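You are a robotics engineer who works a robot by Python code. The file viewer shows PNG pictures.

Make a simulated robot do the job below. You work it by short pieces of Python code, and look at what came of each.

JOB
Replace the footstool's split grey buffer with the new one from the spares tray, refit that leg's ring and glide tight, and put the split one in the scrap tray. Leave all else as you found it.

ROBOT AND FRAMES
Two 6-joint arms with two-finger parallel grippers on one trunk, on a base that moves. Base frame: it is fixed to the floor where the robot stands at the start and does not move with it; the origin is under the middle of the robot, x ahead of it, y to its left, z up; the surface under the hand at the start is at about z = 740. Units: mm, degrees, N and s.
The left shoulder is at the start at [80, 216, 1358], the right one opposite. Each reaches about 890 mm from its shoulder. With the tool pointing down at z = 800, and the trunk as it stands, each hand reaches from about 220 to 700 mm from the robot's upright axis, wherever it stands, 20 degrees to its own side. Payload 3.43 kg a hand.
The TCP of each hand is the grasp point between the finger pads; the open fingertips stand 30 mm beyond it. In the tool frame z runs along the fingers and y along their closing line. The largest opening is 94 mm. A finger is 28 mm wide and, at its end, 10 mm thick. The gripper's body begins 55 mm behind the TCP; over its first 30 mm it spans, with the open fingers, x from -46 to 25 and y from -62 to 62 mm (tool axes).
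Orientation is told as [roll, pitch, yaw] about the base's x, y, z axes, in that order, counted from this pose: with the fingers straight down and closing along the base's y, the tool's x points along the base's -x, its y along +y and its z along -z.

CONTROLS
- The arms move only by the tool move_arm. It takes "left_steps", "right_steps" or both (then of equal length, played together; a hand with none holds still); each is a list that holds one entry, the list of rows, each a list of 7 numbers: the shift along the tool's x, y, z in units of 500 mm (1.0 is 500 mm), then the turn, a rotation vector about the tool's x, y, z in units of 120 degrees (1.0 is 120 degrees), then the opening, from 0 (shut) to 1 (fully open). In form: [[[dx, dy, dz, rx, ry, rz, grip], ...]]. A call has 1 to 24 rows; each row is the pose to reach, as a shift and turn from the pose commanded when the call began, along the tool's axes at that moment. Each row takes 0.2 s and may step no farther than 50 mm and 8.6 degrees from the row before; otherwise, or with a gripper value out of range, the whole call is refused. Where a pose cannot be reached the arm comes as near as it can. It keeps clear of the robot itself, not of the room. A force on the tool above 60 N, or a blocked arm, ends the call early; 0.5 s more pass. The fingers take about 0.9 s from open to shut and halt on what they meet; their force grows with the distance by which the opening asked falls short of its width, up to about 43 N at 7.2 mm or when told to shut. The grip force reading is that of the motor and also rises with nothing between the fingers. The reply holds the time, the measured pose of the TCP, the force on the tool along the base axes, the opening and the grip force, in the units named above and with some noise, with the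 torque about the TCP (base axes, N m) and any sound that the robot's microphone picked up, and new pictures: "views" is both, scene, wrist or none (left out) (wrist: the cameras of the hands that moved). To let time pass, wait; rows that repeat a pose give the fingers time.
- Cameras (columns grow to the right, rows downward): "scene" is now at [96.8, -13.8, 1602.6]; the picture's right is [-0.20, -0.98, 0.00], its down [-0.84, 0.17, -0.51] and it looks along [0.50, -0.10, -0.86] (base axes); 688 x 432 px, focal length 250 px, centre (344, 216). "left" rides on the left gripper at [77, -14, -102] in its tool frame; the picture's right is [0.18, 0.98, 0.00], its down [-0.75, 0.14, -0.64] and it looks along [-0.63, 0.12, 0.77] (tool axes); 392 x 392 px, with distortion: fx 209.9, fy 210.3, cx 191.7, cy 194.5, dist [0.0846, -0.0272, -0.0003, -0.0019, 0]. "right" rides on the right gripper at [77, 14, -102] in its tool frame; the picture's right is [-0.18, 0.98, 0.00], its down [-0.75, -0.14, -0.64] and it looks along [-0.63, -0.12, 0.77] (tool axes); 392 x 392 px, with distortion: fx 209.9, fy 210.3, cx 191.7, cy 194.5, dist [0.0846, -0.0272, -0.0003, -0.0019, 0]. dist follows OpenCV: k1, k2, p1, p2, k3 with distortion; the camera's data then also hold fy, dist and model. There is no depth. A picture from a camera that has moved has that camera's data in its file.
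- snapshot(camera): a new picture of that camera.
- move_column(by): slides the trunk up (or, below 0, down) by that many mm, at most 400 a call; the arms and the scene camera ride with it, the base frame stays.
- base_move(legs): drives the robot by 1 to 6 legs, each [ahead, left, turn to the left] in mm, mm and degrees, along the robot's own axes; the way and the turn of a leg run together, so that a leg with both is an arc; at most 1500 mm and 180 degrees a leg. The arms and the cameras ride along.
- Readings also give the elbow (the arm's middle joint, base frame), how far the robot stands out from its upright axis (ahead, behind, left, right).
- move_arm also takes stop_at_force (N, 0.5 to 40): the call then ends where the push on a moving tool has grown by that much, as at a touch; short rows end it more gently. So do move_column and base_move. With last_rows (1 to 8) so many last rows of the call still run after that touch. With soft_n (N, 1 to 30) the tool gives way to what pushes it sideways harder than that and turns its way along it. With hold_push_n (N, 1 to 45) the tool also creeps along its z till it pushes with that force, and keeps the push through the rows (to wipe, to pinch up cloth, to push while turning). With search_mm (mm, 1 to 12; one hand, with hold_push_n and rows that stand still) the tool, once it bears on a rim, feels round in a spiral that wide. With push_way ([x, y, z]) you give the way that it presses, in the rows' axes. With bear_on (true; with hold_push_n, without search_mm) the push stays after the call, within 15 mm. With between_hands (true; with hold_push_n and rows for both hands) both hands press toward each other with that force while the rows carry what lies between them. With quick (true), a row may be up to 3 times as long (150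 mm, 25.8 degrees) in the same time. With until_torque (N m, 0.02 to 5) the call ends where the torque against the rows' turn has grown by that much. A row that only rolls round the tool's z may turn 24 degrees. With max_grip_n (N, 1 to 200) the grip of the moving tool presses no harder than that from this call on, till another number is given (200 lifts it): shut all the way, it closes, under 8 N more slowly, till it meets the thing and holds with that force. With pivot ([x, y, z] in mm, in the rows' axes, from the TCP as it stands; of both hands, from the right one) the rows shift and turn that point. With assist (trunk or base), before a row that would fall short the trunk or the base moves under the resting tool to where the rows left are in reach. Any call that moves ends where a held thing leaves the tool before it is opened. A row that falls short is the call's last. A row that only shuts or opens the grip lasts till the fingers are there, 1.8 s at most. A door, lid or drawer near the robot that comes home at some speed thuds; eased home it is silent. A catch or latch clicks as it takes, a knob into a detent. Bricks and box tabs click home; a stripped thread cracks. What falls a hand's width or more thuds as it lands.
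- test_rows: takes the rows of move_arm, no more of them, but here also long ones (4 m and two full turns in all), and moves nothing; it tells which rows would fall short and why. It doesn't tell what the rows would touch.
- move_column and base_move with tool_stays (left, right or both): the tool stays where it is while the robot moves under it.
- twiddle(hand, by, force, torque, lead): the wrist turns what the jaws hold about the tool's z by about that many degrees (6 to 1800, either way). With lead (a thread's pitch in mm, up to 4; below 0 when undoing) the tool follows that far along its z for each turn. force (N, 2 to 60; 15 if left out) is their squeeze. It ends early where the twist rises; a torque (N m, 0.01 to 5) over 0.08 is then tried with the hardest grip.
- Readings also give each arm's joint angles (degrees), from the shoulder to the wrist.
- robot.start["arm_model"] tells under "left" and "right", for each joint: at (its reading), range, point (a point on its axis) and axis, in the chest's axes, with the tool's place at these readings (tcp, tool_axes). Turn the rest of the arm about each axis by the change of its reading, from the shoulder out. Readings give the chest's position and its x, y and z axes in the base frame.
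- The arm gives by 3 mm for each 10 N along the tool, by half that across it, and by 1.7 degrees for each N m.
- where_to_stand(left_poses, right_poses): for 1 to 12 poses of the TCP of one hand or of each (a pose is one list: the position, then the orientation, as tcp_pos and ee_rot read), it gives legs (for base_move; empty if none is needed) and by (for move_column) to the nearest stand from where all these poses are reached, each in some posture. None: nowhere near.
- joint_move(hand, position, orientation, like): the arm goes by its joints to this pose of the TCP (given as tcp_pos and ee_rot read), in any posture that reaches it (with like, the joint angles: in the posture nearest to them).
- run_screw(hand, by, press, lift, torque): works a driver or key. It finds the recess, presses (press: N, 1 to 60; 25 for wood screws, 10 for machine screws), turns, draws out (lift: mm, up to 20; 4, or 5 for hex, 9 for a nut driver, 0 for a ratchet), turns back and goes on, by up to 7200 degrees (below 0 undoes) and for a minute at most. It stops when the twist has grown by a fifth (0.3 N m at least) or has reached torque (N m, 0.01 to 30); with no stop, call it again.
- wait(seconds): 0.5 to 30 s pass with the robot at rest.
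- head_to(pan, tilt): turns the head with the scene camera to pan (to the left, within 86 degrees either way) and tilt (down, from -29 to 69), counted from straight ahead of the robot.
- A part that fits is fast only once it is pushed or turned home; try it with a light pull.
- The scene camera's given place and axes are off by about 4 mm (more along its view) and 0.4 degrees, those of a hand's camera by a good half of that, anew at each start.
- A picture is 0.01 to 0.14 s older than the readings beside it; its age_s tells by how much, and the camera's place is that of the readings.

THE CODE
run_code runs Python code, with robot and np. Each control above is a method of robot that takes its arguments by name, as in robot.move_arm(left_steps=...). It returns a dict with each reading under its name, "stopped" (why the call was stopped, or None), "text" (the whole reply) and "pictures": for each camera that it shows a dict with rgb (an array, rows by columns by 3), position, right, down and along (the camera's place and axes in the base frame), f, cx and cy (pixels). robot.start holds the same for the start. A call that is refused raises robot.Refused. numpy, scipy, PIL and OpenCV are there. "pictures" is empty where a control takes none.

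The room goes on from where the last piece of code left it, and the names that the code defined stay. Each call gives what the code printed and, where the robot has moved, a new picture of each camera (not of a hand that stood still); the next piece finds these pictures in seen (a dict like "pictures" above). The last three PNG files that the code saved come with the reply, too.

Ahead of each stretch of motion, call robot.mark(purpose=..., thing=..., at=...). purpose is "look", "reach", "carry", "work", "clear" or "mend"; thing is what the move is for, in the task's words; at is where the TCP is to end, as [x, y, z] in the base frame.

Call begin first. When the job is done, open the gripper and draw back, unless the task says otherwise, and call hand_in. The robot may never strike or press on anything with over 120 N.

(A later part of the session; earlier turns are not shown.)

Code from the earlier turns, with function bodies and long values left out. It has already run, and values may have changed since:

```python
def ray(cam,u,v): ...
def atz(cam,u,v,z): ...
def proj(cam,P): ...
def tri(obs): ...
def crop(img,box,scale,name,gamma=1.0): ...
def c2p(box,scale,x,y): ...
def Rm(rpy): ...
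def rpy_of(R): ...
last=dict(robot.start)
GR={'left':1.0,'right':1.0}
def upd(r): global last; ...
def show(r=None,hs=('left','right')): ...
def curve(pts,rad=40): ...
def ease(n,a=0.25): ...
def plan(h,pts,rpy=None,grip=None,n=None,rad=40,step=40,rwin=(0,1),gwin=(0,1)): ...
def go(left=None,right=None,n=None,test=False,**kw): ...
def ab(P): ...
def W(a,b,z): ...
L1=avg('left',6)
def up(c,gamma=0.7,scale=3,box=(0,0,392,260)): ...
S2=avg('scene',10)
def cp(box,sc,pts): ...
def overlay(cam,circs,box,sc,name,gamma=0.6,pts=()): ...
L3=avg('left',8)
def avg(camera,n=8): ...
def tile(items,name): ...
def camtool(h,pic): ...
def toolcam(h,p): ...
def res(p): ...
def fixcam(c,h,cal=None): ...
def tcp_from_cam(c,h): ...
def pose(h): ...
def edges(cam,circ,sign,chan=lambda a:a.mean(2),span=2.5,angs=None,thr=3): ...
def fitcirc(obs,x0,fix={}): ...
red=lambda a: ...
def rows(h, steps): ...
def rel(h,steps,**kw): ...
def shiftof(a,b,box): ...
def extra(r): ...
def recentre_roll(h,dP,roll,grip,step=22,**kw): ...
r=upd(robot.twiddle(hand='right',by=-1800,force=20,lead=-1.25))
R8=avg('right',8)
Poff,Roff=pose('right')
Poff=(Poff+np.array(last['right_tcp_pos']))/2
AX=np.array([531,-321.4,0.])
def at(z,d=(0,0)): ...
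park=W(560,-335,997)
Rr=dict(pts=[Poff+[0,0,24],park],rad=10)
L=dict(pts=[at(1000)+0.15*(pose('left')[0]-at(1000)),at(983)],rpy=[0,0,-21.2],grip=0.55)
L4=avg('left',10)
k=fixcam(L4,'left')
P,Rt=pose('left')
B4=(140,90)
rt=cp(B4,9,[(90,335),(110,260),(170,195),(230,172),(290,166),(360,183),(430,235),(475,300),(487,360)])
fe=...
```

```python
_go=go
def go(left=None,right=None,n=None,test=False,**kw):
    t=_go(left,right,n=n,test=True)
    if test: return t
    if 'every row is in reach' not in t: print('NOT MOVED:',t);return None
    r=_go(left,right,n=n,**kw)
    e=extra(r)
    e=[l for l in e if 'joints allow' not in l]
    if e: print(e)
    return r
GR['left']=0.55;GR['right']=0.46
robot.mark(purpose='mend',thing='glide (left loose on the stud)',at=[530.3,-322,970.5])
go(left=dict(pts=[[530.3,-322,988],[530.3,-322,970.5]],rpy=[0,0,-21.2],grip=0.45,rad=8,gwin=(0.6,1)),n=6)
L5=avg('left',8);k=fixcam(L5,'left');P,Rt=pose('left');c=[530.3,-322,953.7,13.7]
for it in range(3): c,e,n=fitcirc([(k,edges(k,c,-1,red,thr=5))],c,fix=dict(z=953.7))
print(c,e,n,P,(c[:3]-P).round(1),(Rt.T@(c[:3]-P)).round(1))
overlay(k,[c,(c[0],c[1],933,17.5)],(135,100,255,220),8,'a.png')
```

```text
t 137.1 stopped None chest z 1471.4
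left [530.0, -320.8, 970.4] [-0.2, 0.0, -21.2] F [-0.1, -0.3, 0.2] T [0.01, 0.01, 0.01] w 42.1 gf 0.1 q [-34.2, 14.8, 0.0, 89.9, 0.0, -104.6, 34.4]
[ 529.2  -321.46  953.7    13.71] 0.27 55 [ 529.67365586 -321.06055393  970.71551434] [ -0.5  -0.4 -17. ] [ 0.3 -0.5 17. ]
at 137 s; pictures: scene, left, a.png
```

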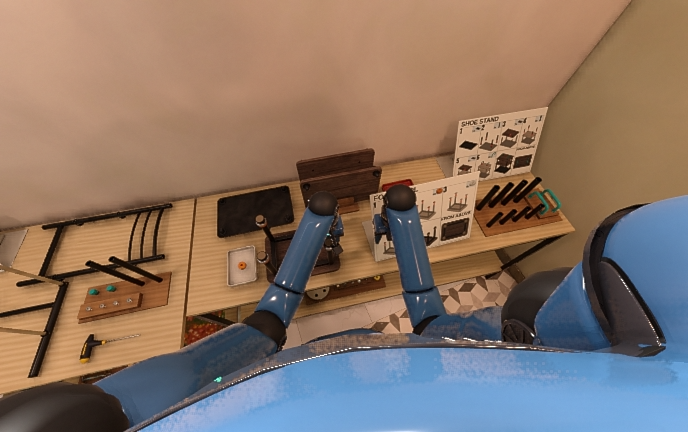

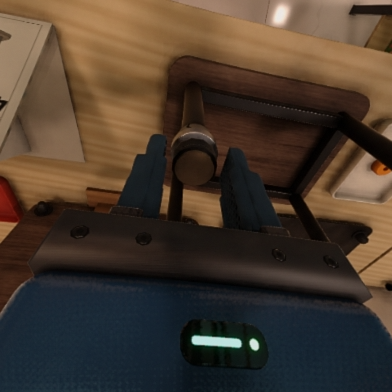

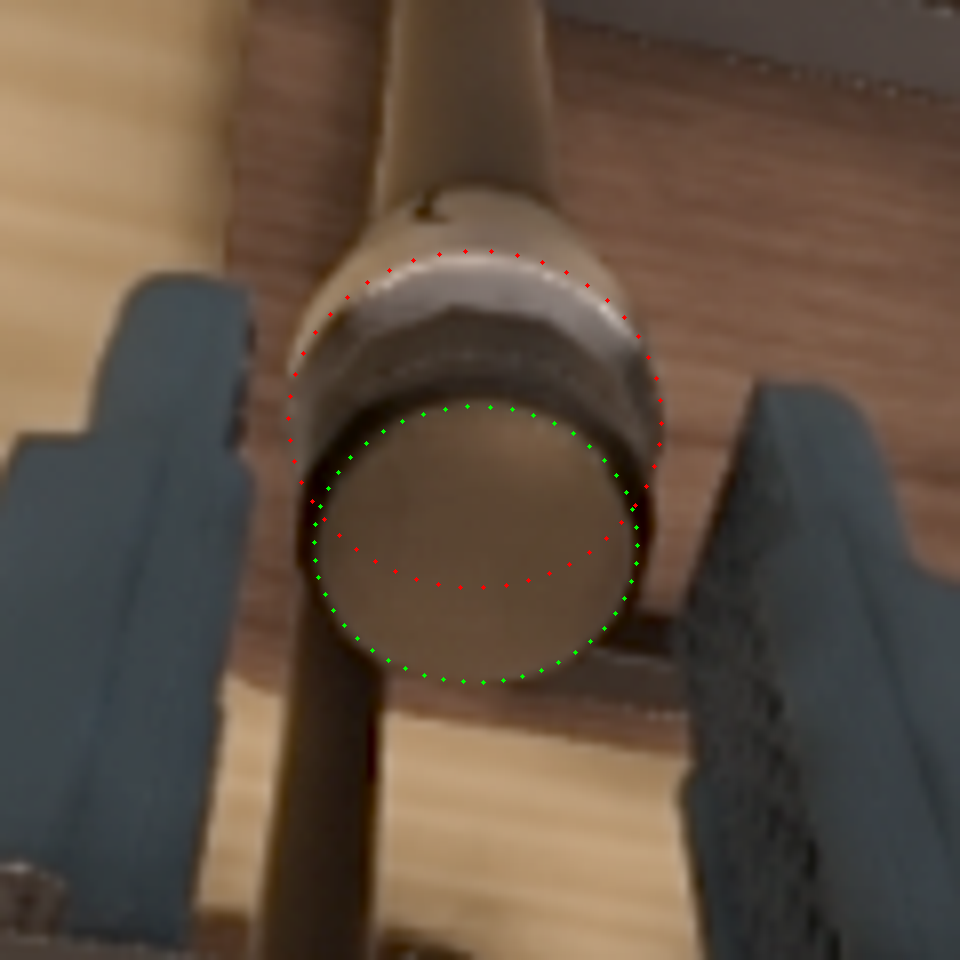

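```python
d=[-0.3,-0.3,0]
rel('left',[(d,0,0.0)],max_grip_n=20)
Pg,Rg=pose('left');Pg=(Pg+np.array(last['left_tcp_pos']))/2;print(Pg)
Lg0=avg('left',6)
robot.mark(purpose='carry',thing='glide',at=[float(v) for v in W(560,305,772)])
rel('left',[([0,0,dz],0,0.0) for dz in(3,7,12)],stop_at_force=8)
Lg=avg('left',6);crop(Lg['rgb'],(135,100,255,220),8,'a.png',0.6)
```

```text
t 139.2 stopped None chest z 1471.3
left [529.2, -321.1, 970.6] [0.1, 0.0, -21.3] F [-1.2, 0.5, 0.2] T [0.08, -0.07, 0.03] w 30.2 gf 20.8 q [-34.3, 14.9, 0.0, 89.8, 0.0, -104.7, 34.5]
["left joints allow a turn about the tool's z of: [200.0, -130.0]"]
[ 529.34323017 -320.96480904  970.26336213]
t 140.7 stopped None chest z 1471.4
left [529.8, -320.7, 984.1] [-0.1, 0.0, -21.3] F [0.1, 0.0, -0.5] T [0.0, -0.01, 0.02] w 30.2 gf 19.0 q [-34.2, 15.2, 0.0, 91.8, 0.1, -107.0, 34.4]
["left joints allow a turn about the tool's z of: [200.0, -130.0]"]
at 141 s; pictures: scene, left, a.png
```

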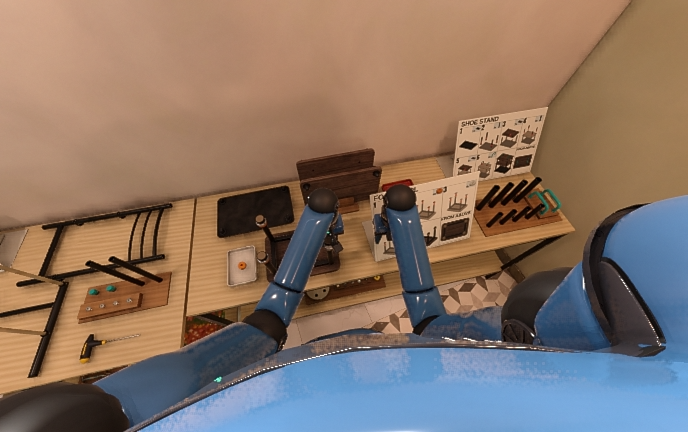

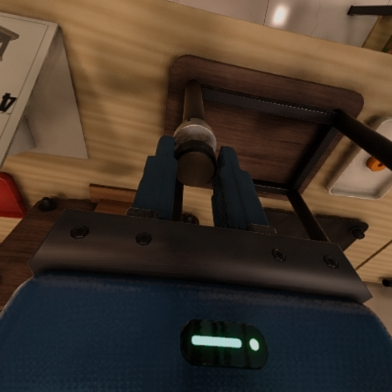

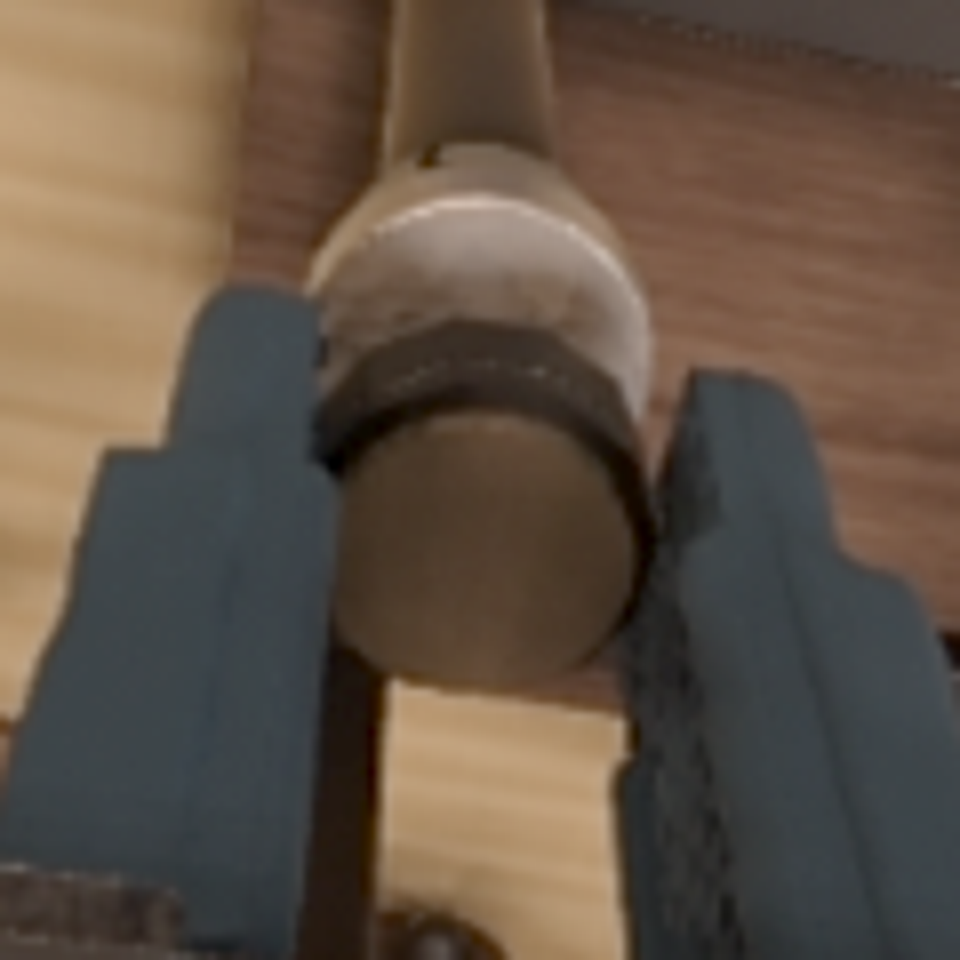

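```python
print(ab(atz(fixcam(L3,'left'),*c2p((160,40),6,510,130),752)),ab(atz(fixcam(L3,'left'),*c2p((160,40),6,910,195),752)),ab(atz(fixcam(L3,'left'),*c2p((160,40),6,358,675),752)))
P,_=pose('left')
GS=W(558,305,783)
go(left=dict(pts=[[P[0],P[1],997],W(560,0,995),W(555,170,990),W(558,305,900),GS],rpy=[0,0,-21.2],rad=50,step=45))
```

```text
[605. 189. 752.] [602. 291. 752.] [752. 192. 752.]
t 144.6 stopped None chest z 1471.4
left [628.8, 83.7, 782.1] [-0.1, 0.0, -21.3] F [-0.2, 0.4, -0.9] T [-0.02, 0.04, 0.03] w 30.2 gf 18.5 q [27.5, 3.3, 0.0, 70.5, 0.1, -73.8, -27.4]
at 145 s; pictures: scene, left
```

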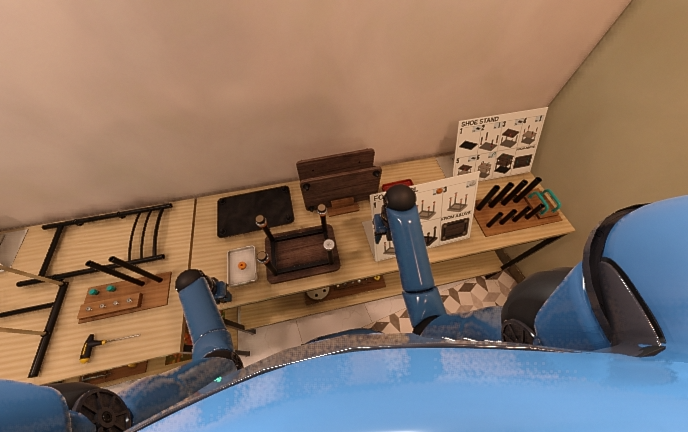

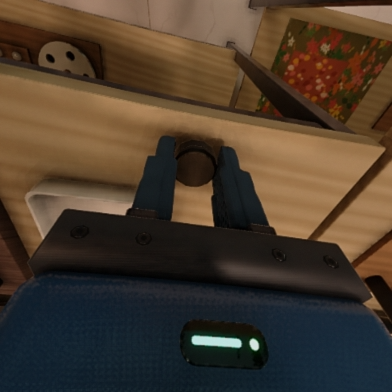

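```python
rel('left',[([0,0,-dz],0,0.0) for dz in(4,7,9,10.5,12,13.5,15,16.5)],stop_at_force=3)
print(pose('left')[0])
```

```text
t 146.4 stopped stopped in row 7 (left hand): the force on the tool changed by as much as was asked; the commanded pose now lies on the row's line, as far along as the tool got chest z 1471.4
left [628.9, 84.2, 770.5] [-0.1, 0.0, -21.3] F [1.2, 0.1, 0.8] T [0.03, -0.03, -0.01] w 30.2 gf 18.6 q [27.6, 4.3, 0.0, 67.1, 0.1, -71.5, -27.5]
["left joints allow a turn about the tool's z of: [140.0, -200.0]", "stopped in row 7 (left hand): the force on the tool changed by as much as was asked; the commanded pose now lies on the row's line, as far along as the tool got"]
[629.91326293  84.23221903 770.80176961]
at 146 s; pictures: scene, left
```

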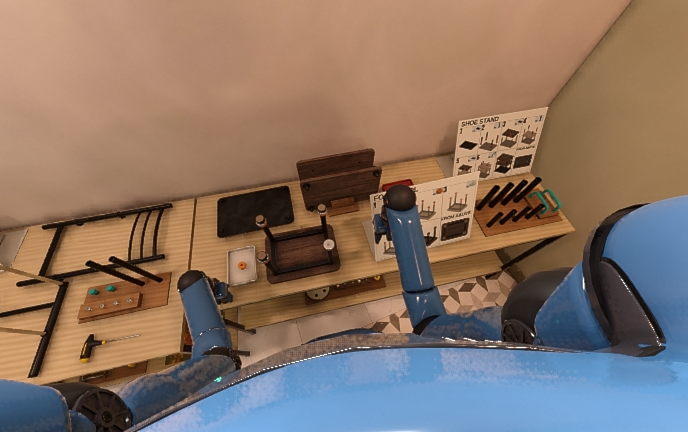

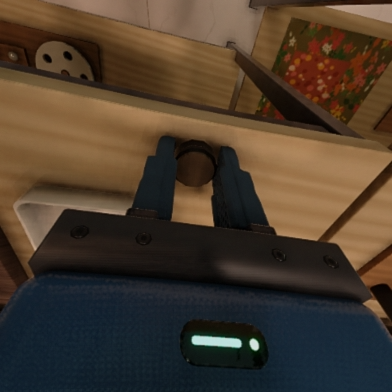

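```python
Pgb=(pose('left')[0]+np.array(last['left_tcp_pos']))/2;print(Pgb)
Lgb=avg('left',6)
robot.mark(purpose='clear',thing='glide',at=[float(v) for v in Pgb])
rel('left',[([0,0,0],0,0.52)])
Lgb2=avg('left',6)
robot.mark(purpose='reach',thing='ring',at=[529.5,-321.2,956])
AX=np.array([529.6,-321.3,0])
go(left=dict(pts=[W(558,305,900),W(555,170,990),W(565,-20,995),at(992),at(980)],rpy=[0,0,-21.2],rad=50,step=46))
L6=avg('left',10);crop(L6['rgb'],(135,90,255,210),8,'a.png',0.6)
tile([(Lgb,(165,125,225,195),8),(Lgb2,(165,125,225,195),8)],'b.png')
```

```text
[629.40663146  84.21610952 770.6508848 ]
t 146.9 stopped None chest z 1471.4
left [629.0, 84.2, 770.0] [-0.1, 0.0, -21.3] F [0.8, -0.3, 0.1] T [0.0, 0.02, 0.0] w 48.5 gf 0.1 q [27.5, 4.4, 0.0, 67.0, 0.1, -71.4, -27.4]
["left joints allow a turn about the tool's z of: [140.0, -200.0]"]
t 150.9 stopped None chest z 1471.4
left [528.5, -320.3, 980.1] [0.2, 0.1, -21.2] F [0.9, 1.0, 0.7] T [0.0, -0.05, 0.0] w 48.5 gf 0.1 q [-34.4, 15.2, 0.0, 91.0, -0.1, -106.4, 34.5]
at 151 s; pictures: scene, left, a.png, b.png
```

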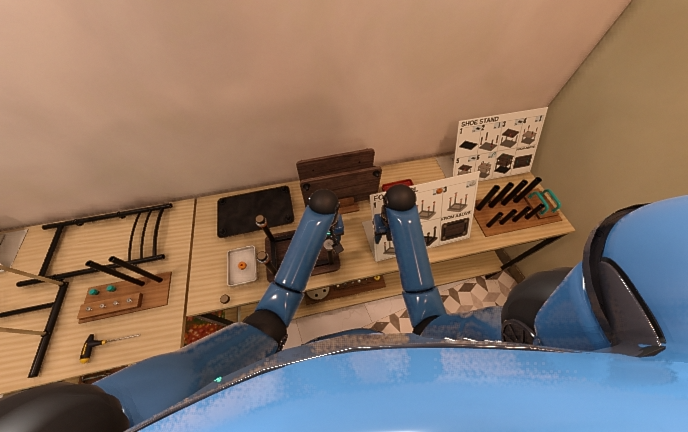

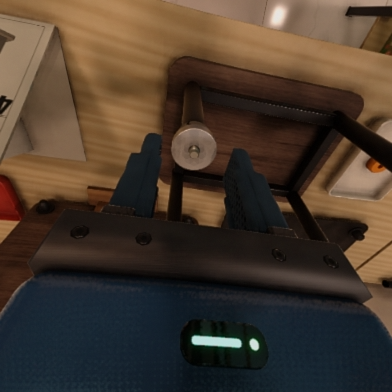

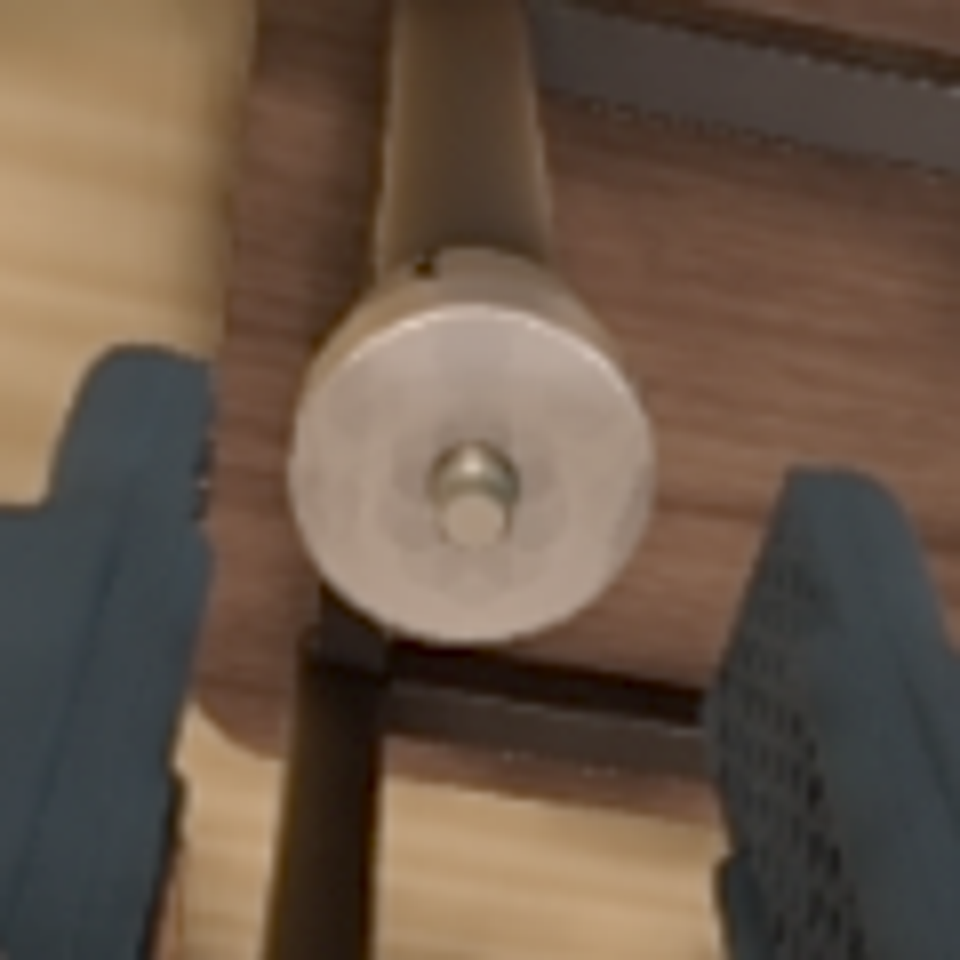

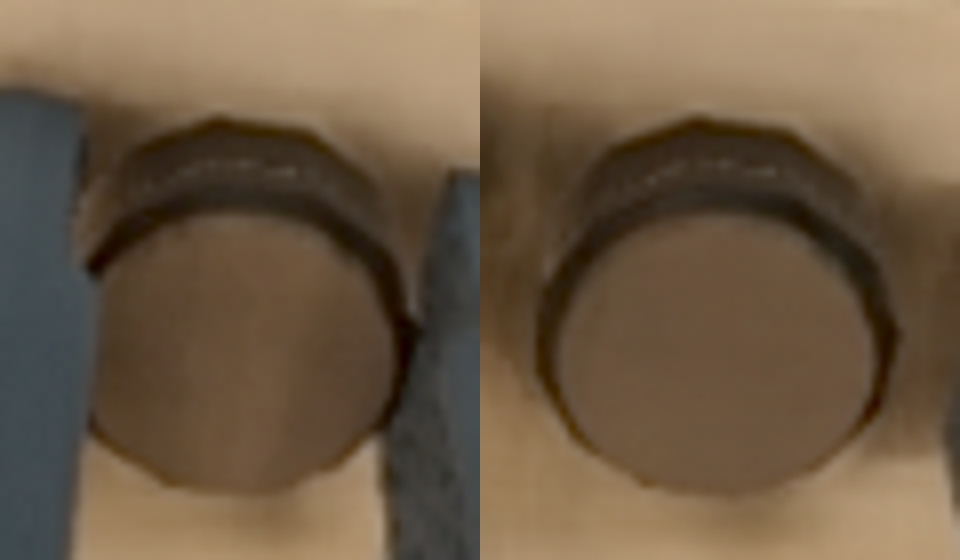

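```python
k=fixcam(L6,'left');P,Rt=pose('left');B6=(135,90)
rt=cp(B6,8,[(290,470),(305,400),(350,345),(410,310),(470,300),(540,312),(600,355),(645,420),(655,480),(630,560),(570,615),(470,643),(390,625),(325,575)])
c,e,n=fitcirc([(k,rt)],[531,-321,933,17.3],fix=dict(z=933));print('ring',c,e,P,(c[:3]-P).round(1))
st=cp(B6,8,[(440,520),(452,498),(472,490),(495,500),(505,520),(495,540),(472,548),(450,540)])
print('stud tip',fitcirc([(k,st)],[c[0],c[1],940,3.5],fix=dict(x=c[0],y=c[1])))
ho=cp(B6,8,[(428,485),(440,455),(472,440),(505,452),(521,485)])
print('hole',fitcirc([(k,ho)],[c[0],c[1],933,4.5],fix=dict(z=933)))
rb=cp(B6,8,[(370,310),(410,270),(480,246),(540,265),(590,320)])
print('ring bottom',fitcirc([(k,rb)],[c[0],c[1],925,c[3]],fix=dict(x=c[0],y=c[1],r=c[3])))
cr=c.copy()
```

```text
ring [ 531.71 -321.27  933.     18.32] 0.17 [ 530.00593619 -320.50754866  980.24088599] [  1.7  -0.8 -47.2]
stud tip (array([ 531.71, -321.27,  939.97,    3.09]), np.float64(0.05), 8)
hole (array([ 531.65, -320.96,  933.  ,    4.61]), np.float64(0.03), 5)
ring bottom (array([ 531.71, -321.27,  922.44,   18.32]), np.float64(1.23), 5)
at 151 s; pictures: none, as the robot has not moved
```

```python
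go(left=dict(pts=[P+[0.4,-0.4,-22.8]],grip=0.49),n=4)
L7=avg('left',10);k7=fixcam(L7,'left');P7,Rt=pose('left')
lum=lambda a:a.mean(2);blue=lambda a:a[...,2]
c=[530.5,-321,935,18]
for it in range(3):
    E6=edges(k,c,-1,blue,thr=6);E7=edges(k7,c,-1,blue,thr=6)
    c,e,n=fitcirc([(k,E6),(k7,E7)],c);print(c,e,n)
for z in(933,935,937):
    c7=fitcirc([(k7,E7)],[*c[:2],z,18],fix=dict(z=z))[0];c6=fitcirc([(k,E6)],[*c[:2],z,18],fix=dict(z=z))[0]
    print(z,'now',(Rt.T@(c7[:3]-P7)).round(1),c7[3],'before',(Rt.T@(c6[:3]-P)).round(1),c6[3])
overlay(k7,[c],(135,100,255,220),8,'a.png')
```

```text
t 152.2 stopped None chest z 1471.4
left [529.9, -321.6, 956.6] [0.2, 0.1, -21.2] F [0.2, -0.5, -0.2] T [0.03, -0.01, 0.0] w 46.7 gf 0.0 q [-34.4, 14.9, 0.0, 87.3, -0.1, -102.5, 34.5]
[ 538.42 -322.78  920.22   19.71] 0.23 116
[ 538.38 -322.83  920.27   19.71] 0.26 119
[ 538.44 -322.84  920.15   19.72] 0.25 119
933 now [-0.4  0.5 23.8] 17.94 before [-2.1 -0.2 47.2] 18.1
935 now [ 0.8  0.3 21.8] 17.66 before [-1.  -0.4 45.2] 17.86
937 now [ 2.   0.  19.8] 17.38 before [-0.  -0.6 43.2] 17.62
at 152 s; pictures: scene, left, a.png
```

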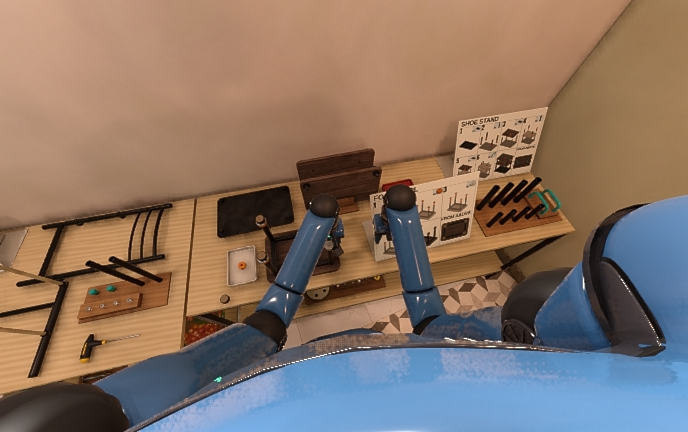

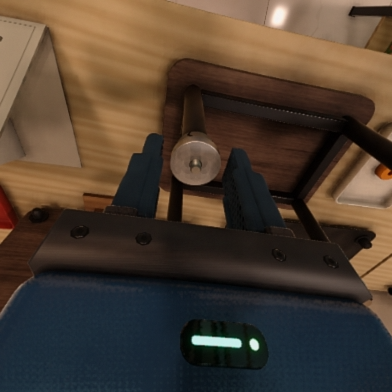

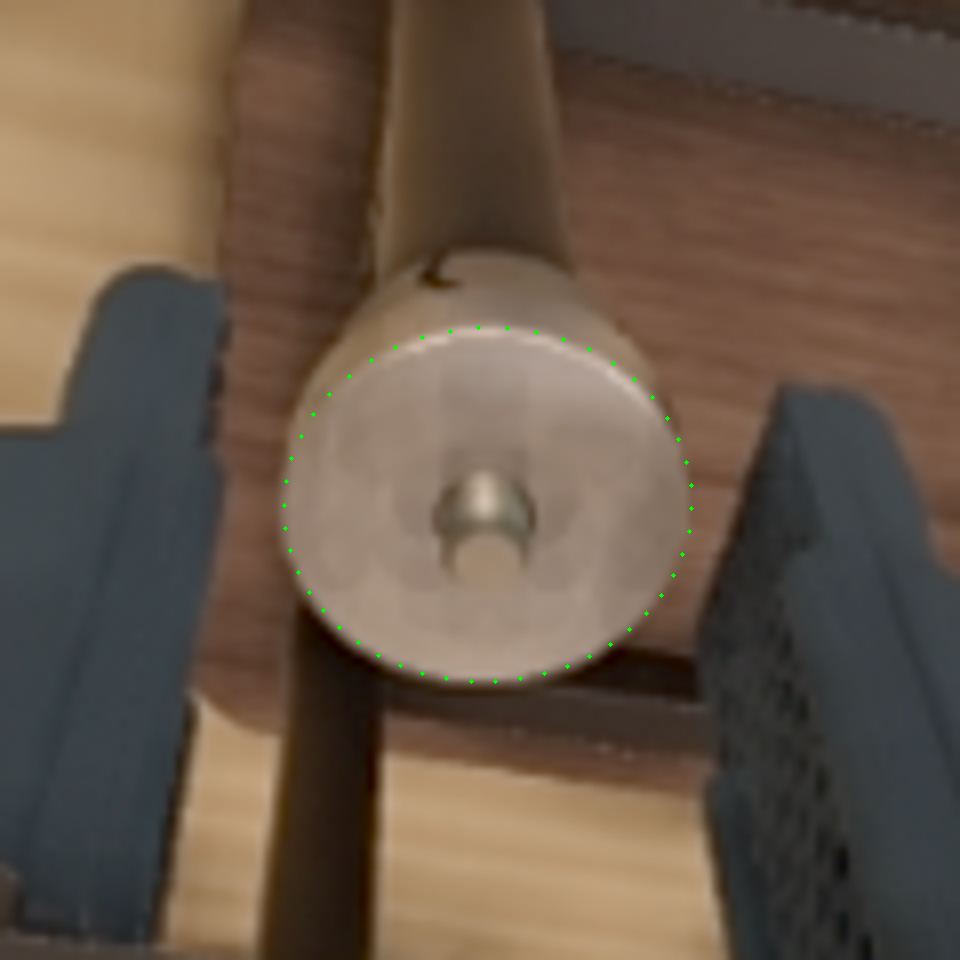

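```python
rel('left',[([0,0,0],0,0.0)],max_grip_n=20)
Pr,Rr_=pose('left');Pr=(Pr+np.array(last['left_tcp_pos']))/2;print(Pr)
Lr0=avg('left',6)
robot.mark(purpose='carry',thing='ring',at=[float(v) for v in W(558,235,772)])
rel('left',[([0,0,dz],0,0.0) for dz in(4,9,14,19,24)],stop_at_force=7)
Lr=avg('left',8)
tile([(Lr0,(155,115,235,200),7),(Lr,(155,115,235,200),7)],'a.png')
```

```text
t 154.1 stopped None chest z 1471.4
left [530.1, -321.8, 956.8] [0.2, 0.2, -21.2] F [0.1, 0.7, 3.8] T [-0.05, 0.03, 0.0] w 34.7 gf 20.2 q [-34.3, 15.0, 0.0, 87.2, 0.0, -102.6, 34.5]
["left joints allow a turn about the tool's z of: [200.0, -130.0]"]
[ 530.24655548 -322.22240044  956.92259203]
t 155.5 stopped None chest z 1471.4
left [529.1, -322.8, 980.5] [0.2, 0.2, -21.2] F [-0.9, 0.2, -0.3] T [0.01, -0.03, -0.01] w 34.7 gf 20.5 q [-34.4, 15.6, 0.0, 90.6, 0.0, -106.5, 34.6]
["left joints allow a turn about the tool's z of: [200.0, -130.0]"]
at 156 s; pictures: scene, left, a.png
```

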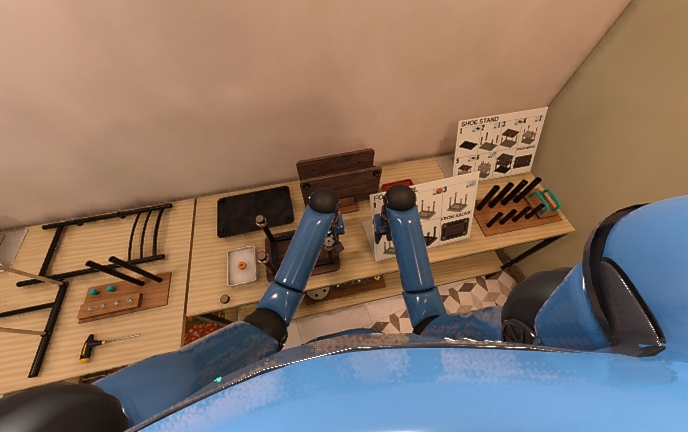

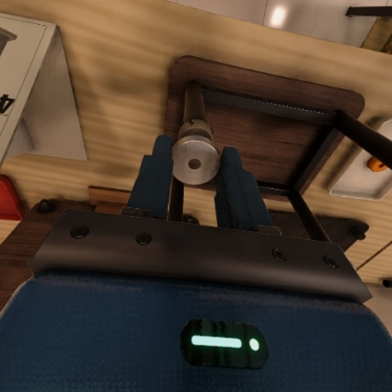

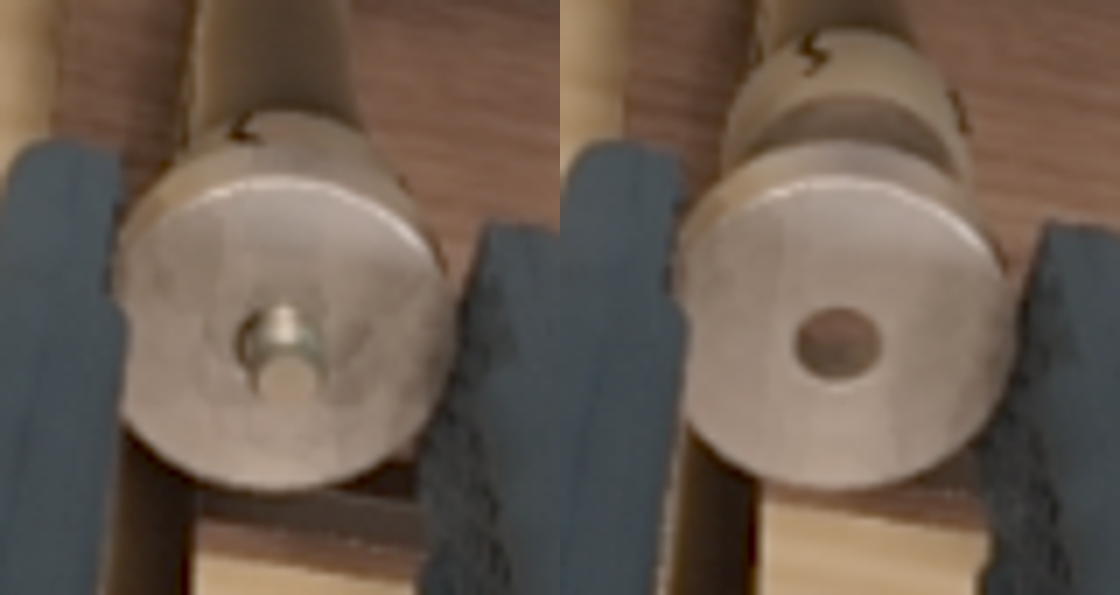

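```python
P,_=pose('left')
RS=W(558,232,779)
go(left=dict(pts=[[P[0],P[1],992],W(560,0,992),W(552,165,990),W(556,232,915),RS],rpy=[0,0,-21.2],rad=40,step=42),
   right=dict(pts=[at(994)+0.2*(pose('right')[0]-at(994)),at(980)],rpy=[0,0,69],grip=0.5,rad=20))
R9=avg('right',10);crop(R9['rgb'],(135,90,255,210),8,'a.png',0.6)
```

```text
t 159.2 stopped None chest z 1471.4
left [604.5, 14.6, 777.8] [0.0, -0.1, -21.1] F [0.0, 0.5, 0.1] T [-0.03, -0.02, -0.01] w 34.7 gf 20.9 q [15.9, -0.7, 0.0, 74.3, -0.1, -73.3, -15.7]
right [530.7, -319.6, 980.2] [0.0, -0.3, 69.2] F [-0.5, -0.1, 0.1] T [0.01, 0.03, 0.01] w 46.9 gf 0.2 q [-26.1, 9.5, 0.0, 98.8, 0.2, -108.2, -64.4]
at 159 s; pictures: scene, right, left, a.png
```

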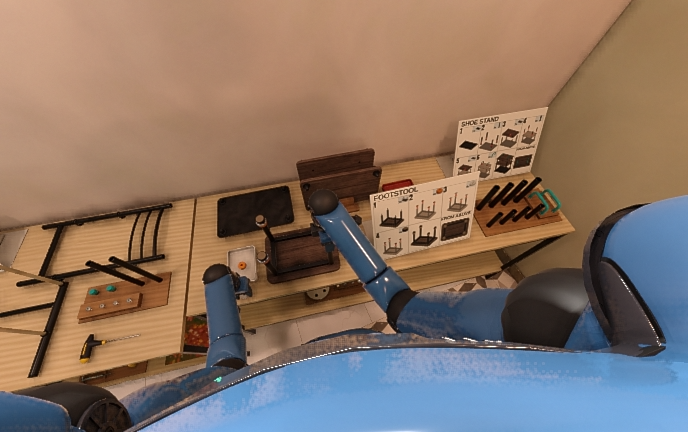

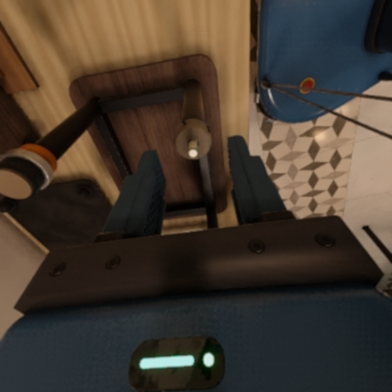

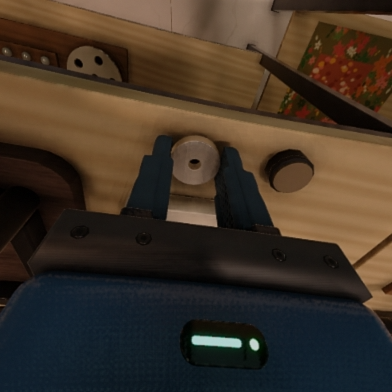

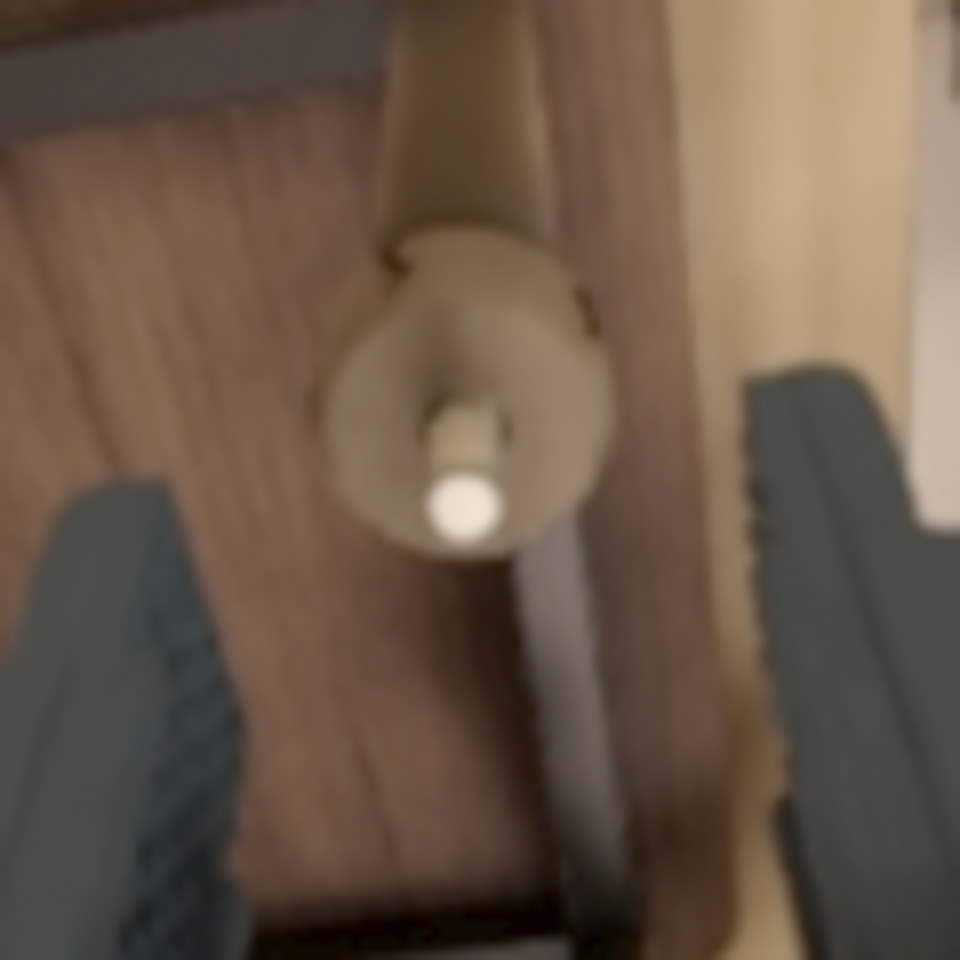

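```python
rel('left',[([0,0,-dz],0,0.0) for dz in(2.5,4.5,6,7.5,9,10.5,12)],stop_at_force=3)
Prb=(pose('left')[0]+np.array(last['left_tcp_pos']))/2;print(Prb)
Lrb=avg('left',6)
k=fixcam(R9,'right');P,Rt=pose('right');B6=(135,90)
bt=cp(B6,8,[(327,420),(345,365),(400,315),(460,298),(530,310),(590,355),(613,410),(595,480),(540,535),(470,560),(400,548),(345,495)])
st=cp(B6,8,[(427,508),(440,480),(465,471),(492,482),(502,508),(490,535),(465,545),(438,535)])
for z in(925,927):
    c=fitcirc([(k,bt)],[531,-321,z,15],fix=dict(z=z))[0];print(c,(Rt.T@(c[:3]-P)).round(1))
    print(' stud',fitcirc([(k,st)],[c[0],c[1],940,3.5],fix=dict(x=c[0],y=c[1]))[0])
    print(' bottom',fitcirc([(k,cp(B6,8,[(410,235),(470,222),(530,240),(575,280)]))],[c[0],c[1],912,c[3]],fix=dict(x=c[0],y=c[1],r=c[3]))[0])
kl=fixcam(L6,'left')
print('stud tip, both hands',fitcirc([(k,st),(kl,cp(B6,8,[(440,520),(452,498),(472,490),(495,500),(505,520),(495,540),(472,548),(450,540)]))],[530,-321,940,3.5]))
```

```text
t 160.9 stopped stopped in row 6 (left hand): the force on the tool changed by as much as was asked; the commanded pose now lies on the row's line, as far along as the tool got chest z 1471.4
left [605.4, 14.9, 771.7] [0.0, -0.1, -21.1] F [-1.1, -0.6, 0.0] T [-0.01, 0.02, -0.03] w 34.7 gf 21.5 q [15.8, 0.0, 0.0, 72.1, 0.0, -71.8, -15.7]
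["left joints allow a turn about the tool's z of: [150.0, -180.0]", "stopped in row 6 (left hand): the force on the tool changed by as much as was asked; the commanded pose now lies on the row's line, as far along as the tool got"]
[605.18149116  15.52652163 771.49083402]
[ 529.92 -320.98  925.     14.12] [ 0.5 -0.4 55. ]
 stud [ 529.92 -320.98  939.48    3.79]
 bottom [ 529.92 -320.98  906.44   14.12]
[ 529.41 -321.85  927.     13.94] [ 1.5 -0.3 53. ]
 stud [ 529.41 -321.85  941.3     3.74]
 bottom [ 529.41 -321.85  908.69   13.94]
stud tip, both hands (array([ 530.25, -321.6 ,  940.79,    3.53]), np.float64(0.4), 16)
at 161 s; pictures: scene, left
```

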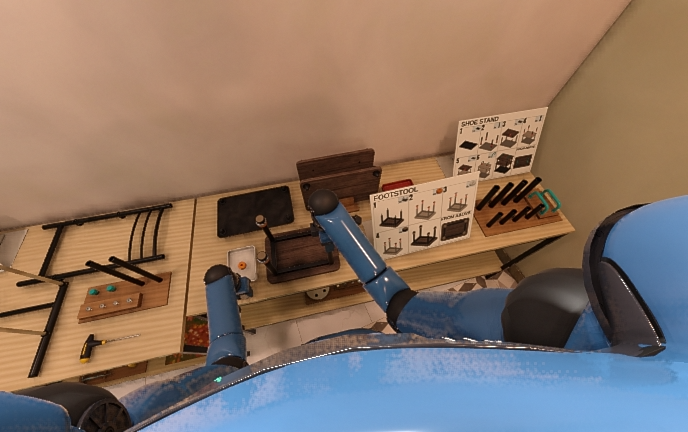

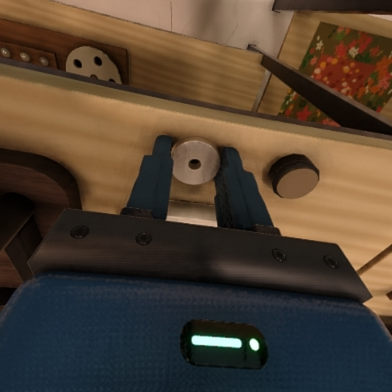

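```python
nb,er=tri([(fixcam(L3,'left'),*c2p((160,40),6,598,467)),(fixcam(L1,'left'),392-1-((718.5)/3-.5),260-1-(181.5/3-.5)),(S2,*c2p((295,155),9,197,470))]);print(nb,er,ab(nb))
robot.mark(purpose='clear',thing='ring',at=[float(v) for v in Prb])
rel('left',[([0,0,0],0,0.52)])
Lrb2=avg('left',6)
robot.mark(purpose='reach',thing='new buffer (left hand), split buffer (right hand)',at=[float(nb[0]),float(nb[1]),776])
P,Rt=pose('right');Pl,_=pose('left')
go(left=dict(pts=[Pl+[0,0,36],[nb[0],nb[1],808],[nb[0],nb[1],799]],rpy=[0,0,-21.2],grip=0.47,rad=18,step=30,gwin=(0.4,1)),
   right=dict(pts=[P+Rt@np.array([0.3,-0.3,0])+[0,0,942.5-P[2]]],grip=0.42))
L8=avg('left',10);R10=avg('right',8)
tile([(L8,(150,95,240,205),7),(R10,(150,95,240,205),7)],'a.png')
```

```text
[717.8713144  -18.89720465 750.76099504] [array([-0. , -0.7]), array([ 0.7, -0.2]), array([ 0.3, -0.4])] [676. 242. 751.]
t 161.4 stopped None chest z 1471.4
left [605.6, 15.0, 771.3] [0.0, -0.1, -21.1] F [-0.4, -0.1, -0.5] T [-0.01, -0.01, -0.01] w 48.8 gf 0.1 q [15.9, 0.0, 0.0, 72.0, 0.0, -71.8, -15.7]
["left joints allow a turn about the tool's z of: [150.0, -180.0]"]
t 163.4 stopped None chest z 1471.7
left [716.3, -19.7, 798.8] [0.1, 0.4, -21.2] F [-0.2, 0.9, -1.1] T [0.01, 0.0, 0.01] w 43.9 gf 0.1 q [12.6, 19.8, 0.0, 51.2, -0.3, -71.2, -12.3]
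right [529.6, -319.2, 943.4] [0.1, -0.2, 69.2] F [0.4, -0.9, -0.2] T [-0.03, 0.0, 0.0] w 39.2 gf 0.0 q [-26.1, 8.8, 0.0, 93.0, 0.1, -101.8, -64.4]
at 163 s; pictures: scene, right, left, a.png
```

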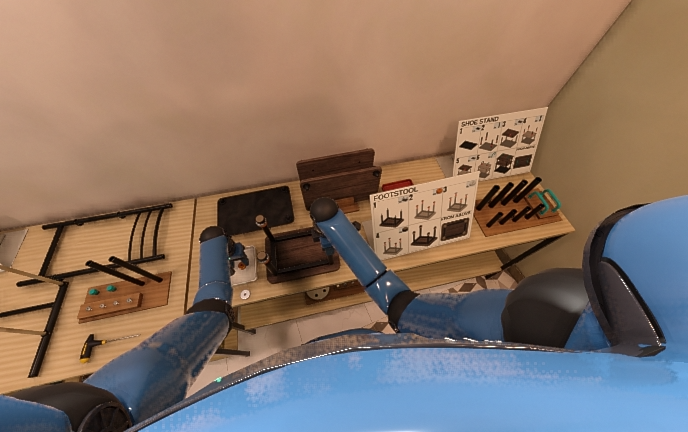

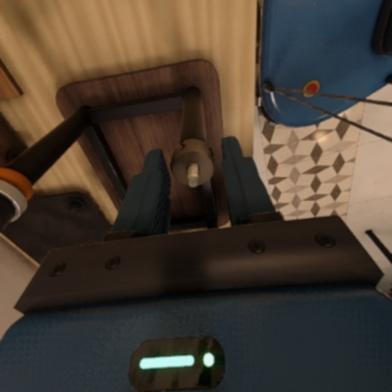

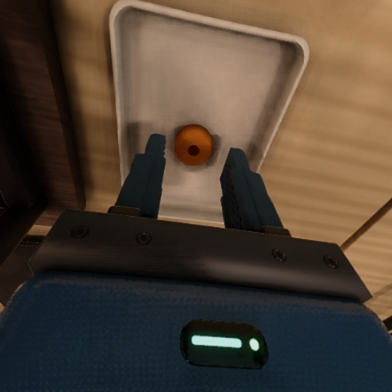

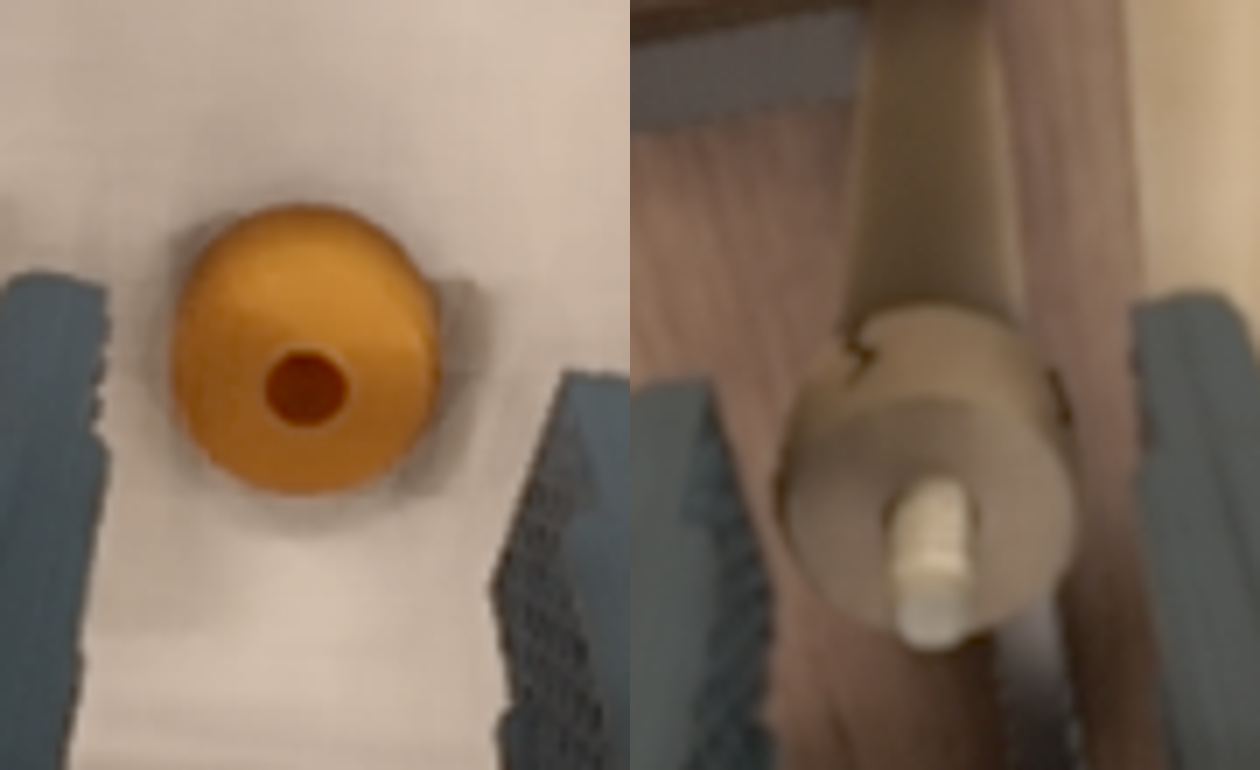

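```python
k=fixcam(L8,'left');P,Rt=pose('left');B8=(150,95)
ho=cp(B8,7,[(264,388),(277,360),(306,349),(336,360),(349,388),(336,416),(306,428),(277,416)])
far=cp(B8,7,[(173,385),(190,437),(240,482),(300,497),(360,484),(415,440),(438,385)])
near=cp(B8,7,[(180,295),(215,243),(260,212),(305,203),(355,214),(400,248),(432,300)])
for z in(754,756,758):
    h=fitcirc([(k,ho)],[717,-19,z,4.5],fix=dict(z=z))[0];f=fitcirc([(k,far)],[717,-19,z,14],fix=dict(z=z))[0]
    b=fitcirc([(k,near)],[h[0],h[1],742,14],fix=dict(x=h[0],y=h[1],r=f[3]))
    print(z,'hole',h,(Rt.T@(h[:3]-P)).round(1),'far',f,'bottom',b)
print(fitcirc([(k,ho),(fixcam(L3,'left'),cp((160,40),6,[(584,467),(598,452),(613,467),(598,483)]))],[717,-19,756,4.5]))
k=fixcam(R10,'right');P2,Rt2=pose('right')
bt=cp((150,95),7,[(158,515),(185,450),(240,408),(300,397),(370,415),(425,465),(443,520),(420,585),(190,585)])
c=fitcirc([(k,bt)],[530,-321,925.5,14],fix=dict(z=925.5))[0];print(c,(Rt2.T@(c[:3]-P2)).round(1))
```

```text
754 hole [717.39 -19.88 754.     4.76] [-0.5 -0.5 44.5] far [716.52 -19.94 754.    14.7 ] bottom (array([717.39, -19.88, 738.71,  14.7 ]), np.float64(0.13), 7)
756 hole [716.35 -19.71 756.     4.69] [ 0.5 -0.7 42.5] far [715.5  -19.77 756.    14.5 ] bottom (array([716.35, -19.71, 740.92,  14.5 ]), np.float64(0.12), 7)
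758 hole [715.32 -19.54 758.     4.63] [ 1.6 -1.  40.5] far [714.47 -19.6  758.    14.31] bottom (array([715.32, -19.54, 743.13,  14.31]), np.float64(0.12), 7)
(array([717.47, -19.86, 754.  ,   4.69]), np.float64(0.09), 12)
[ 530.25 -319.67  925.5    13.41] [ 0.7 -0.9 17.8]
at 163 s; pictures: none, as the robot has not moved
```

```python
def rel2(left,right,**kw):
    r=upd(robot.move_arm(left_steps=rows('left',left),right_steps=rows('right',right),**kw));GR['left']=left[-1][2];GR['right']=right[-1][2];show(r)
    e=[l for l in extra(r) if 'joints allow' not in l]
    if e: print(e)
    return r
P,Rt=pose('left');dl=Rt@np.array([0.2,-0.6,0]);dl[2]=0;dr=Rt2@np.array([0.3,-0.7,0])
dz=775-(P[2]+last['left_tcp_pos'][2])/2
rel2([(dl+[0,0,dz*f],0,0.45) for f in(0.2,0.5,0.8,0.95,1,1)],[(dr,0,g) for g in(0.38,0,0,0,0,0)],max_grip_n=18)
L9=avg('left',10);crop(L9['rgb'],(150,105,240,205),9,'a.png',0.6)
```

```text
t 165.0 stopped None chest z 1471.3
left [716.7, -19.7, 775.1] [0.0, -0.2, -21.2] F [-0.3, 1.3, -0.1] T [0.02, 0.0, -0.02] w 42.7 gf 0.1 q [12.6, 22.5, 0.0, 41.8, -0.1, -64.3, -12.4]
right [531.6, -322.5, 942.2] [0.1, -0.1, 69.2] F [-0.8, -0.9, 0.2] T [0.02, -0.07, -0.02] w 28.5 gf 16.1 q [-26.0, 9.0, 0.0, 92.7, 0.2, -101.7, -64.6]
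at 165 s; pictures: scene, right, left, a.png
```

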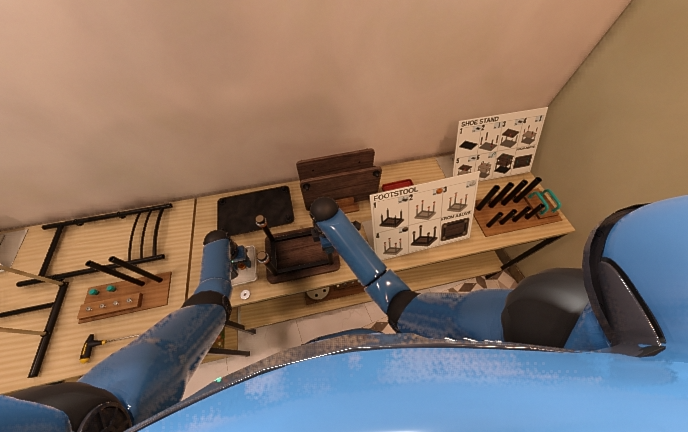

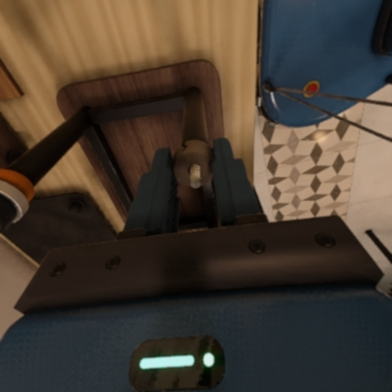

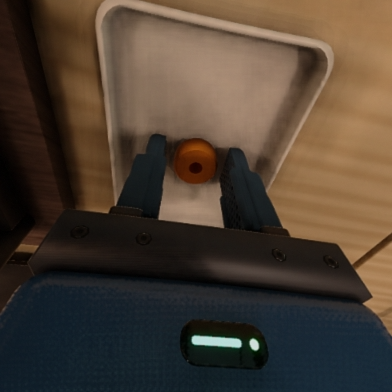

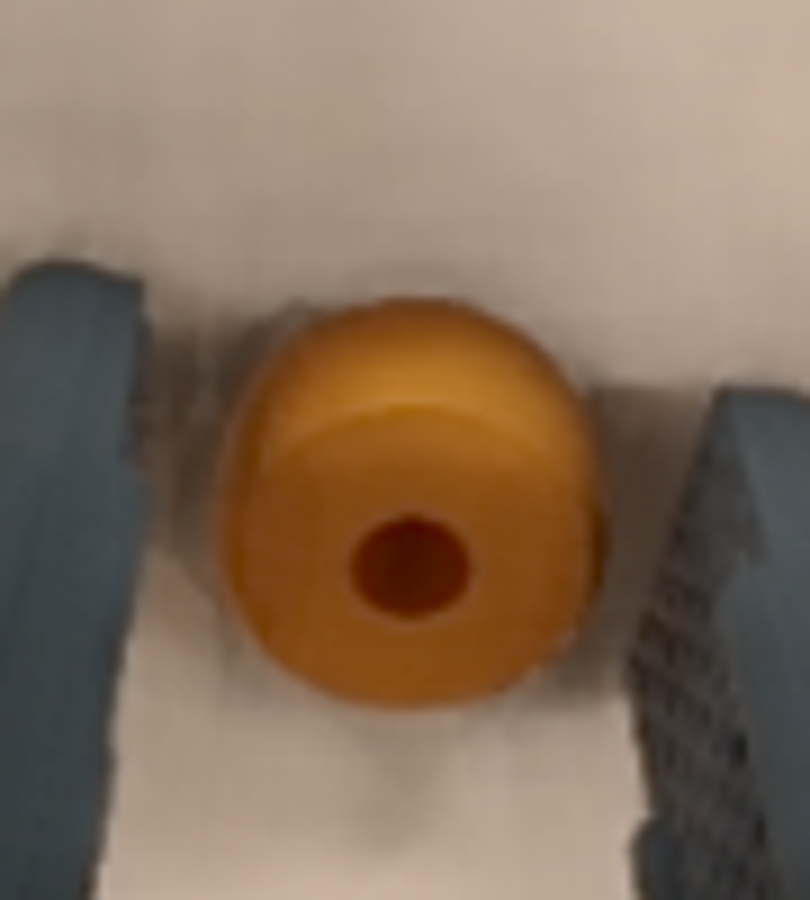

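```python
rel('left',[([0,0,0],0,0.0)],max_grip_n=25)
robot.mark(purpose='carry',thing='split buffer (off the stud), new buffer (out of the spares tray)',at=[530,-321,981])
zs=(5,10,15,20,25,30,35,39)
rel2([([0,0,z],0,0.0) for z in zs],[([0,0,z],0,0.0) for z in zs],stop_at_force=9)
L10=avg('left',10);R11=avg('right',8)
tile([(L10,(150,105,240,205),7),(R11,(150,105,240,205),7)],'a.png')
```

```text
t 166.2 stopped None chest z 1471.3
left [716.7, -19.2, 775.4] [0.0, -0.1, -21.2] F [0.3, 0.9, 0.6] T [0.0, -0.02, -0.01] w 27.8 gf 24.3 q [12.7, 22.5, 0.0, 41.9, -0.1, -64.4, -12.4]
["left joints allow a turn about the tool's z of: [160.0, -180.0]"]
t 169.0 stopped None chest z 1471.3
left [715.9, -21.5, 813.5] [0.0, -0.1, -21.2] F [0.3, 0.0, 0.1] T [0.0, -0.04, 0.01] w 27.8 gf 23.8 q [12.6, 17.9, 0.0, 56.9, -0.1, -74.8, -12.4]
right [530.1, -321.8, 980.6] [0.1, -0.1, 69.2] F [-0.3, -0.6, -1.3] T [0.03, -0.01, 0.0] w 28.5 gf 15.2 q [-26.1, 9.7, 0.0, 98.9, 0.2, -108.6, -64.5]
at 169 s; pictures: scene, right, left, a.png
```

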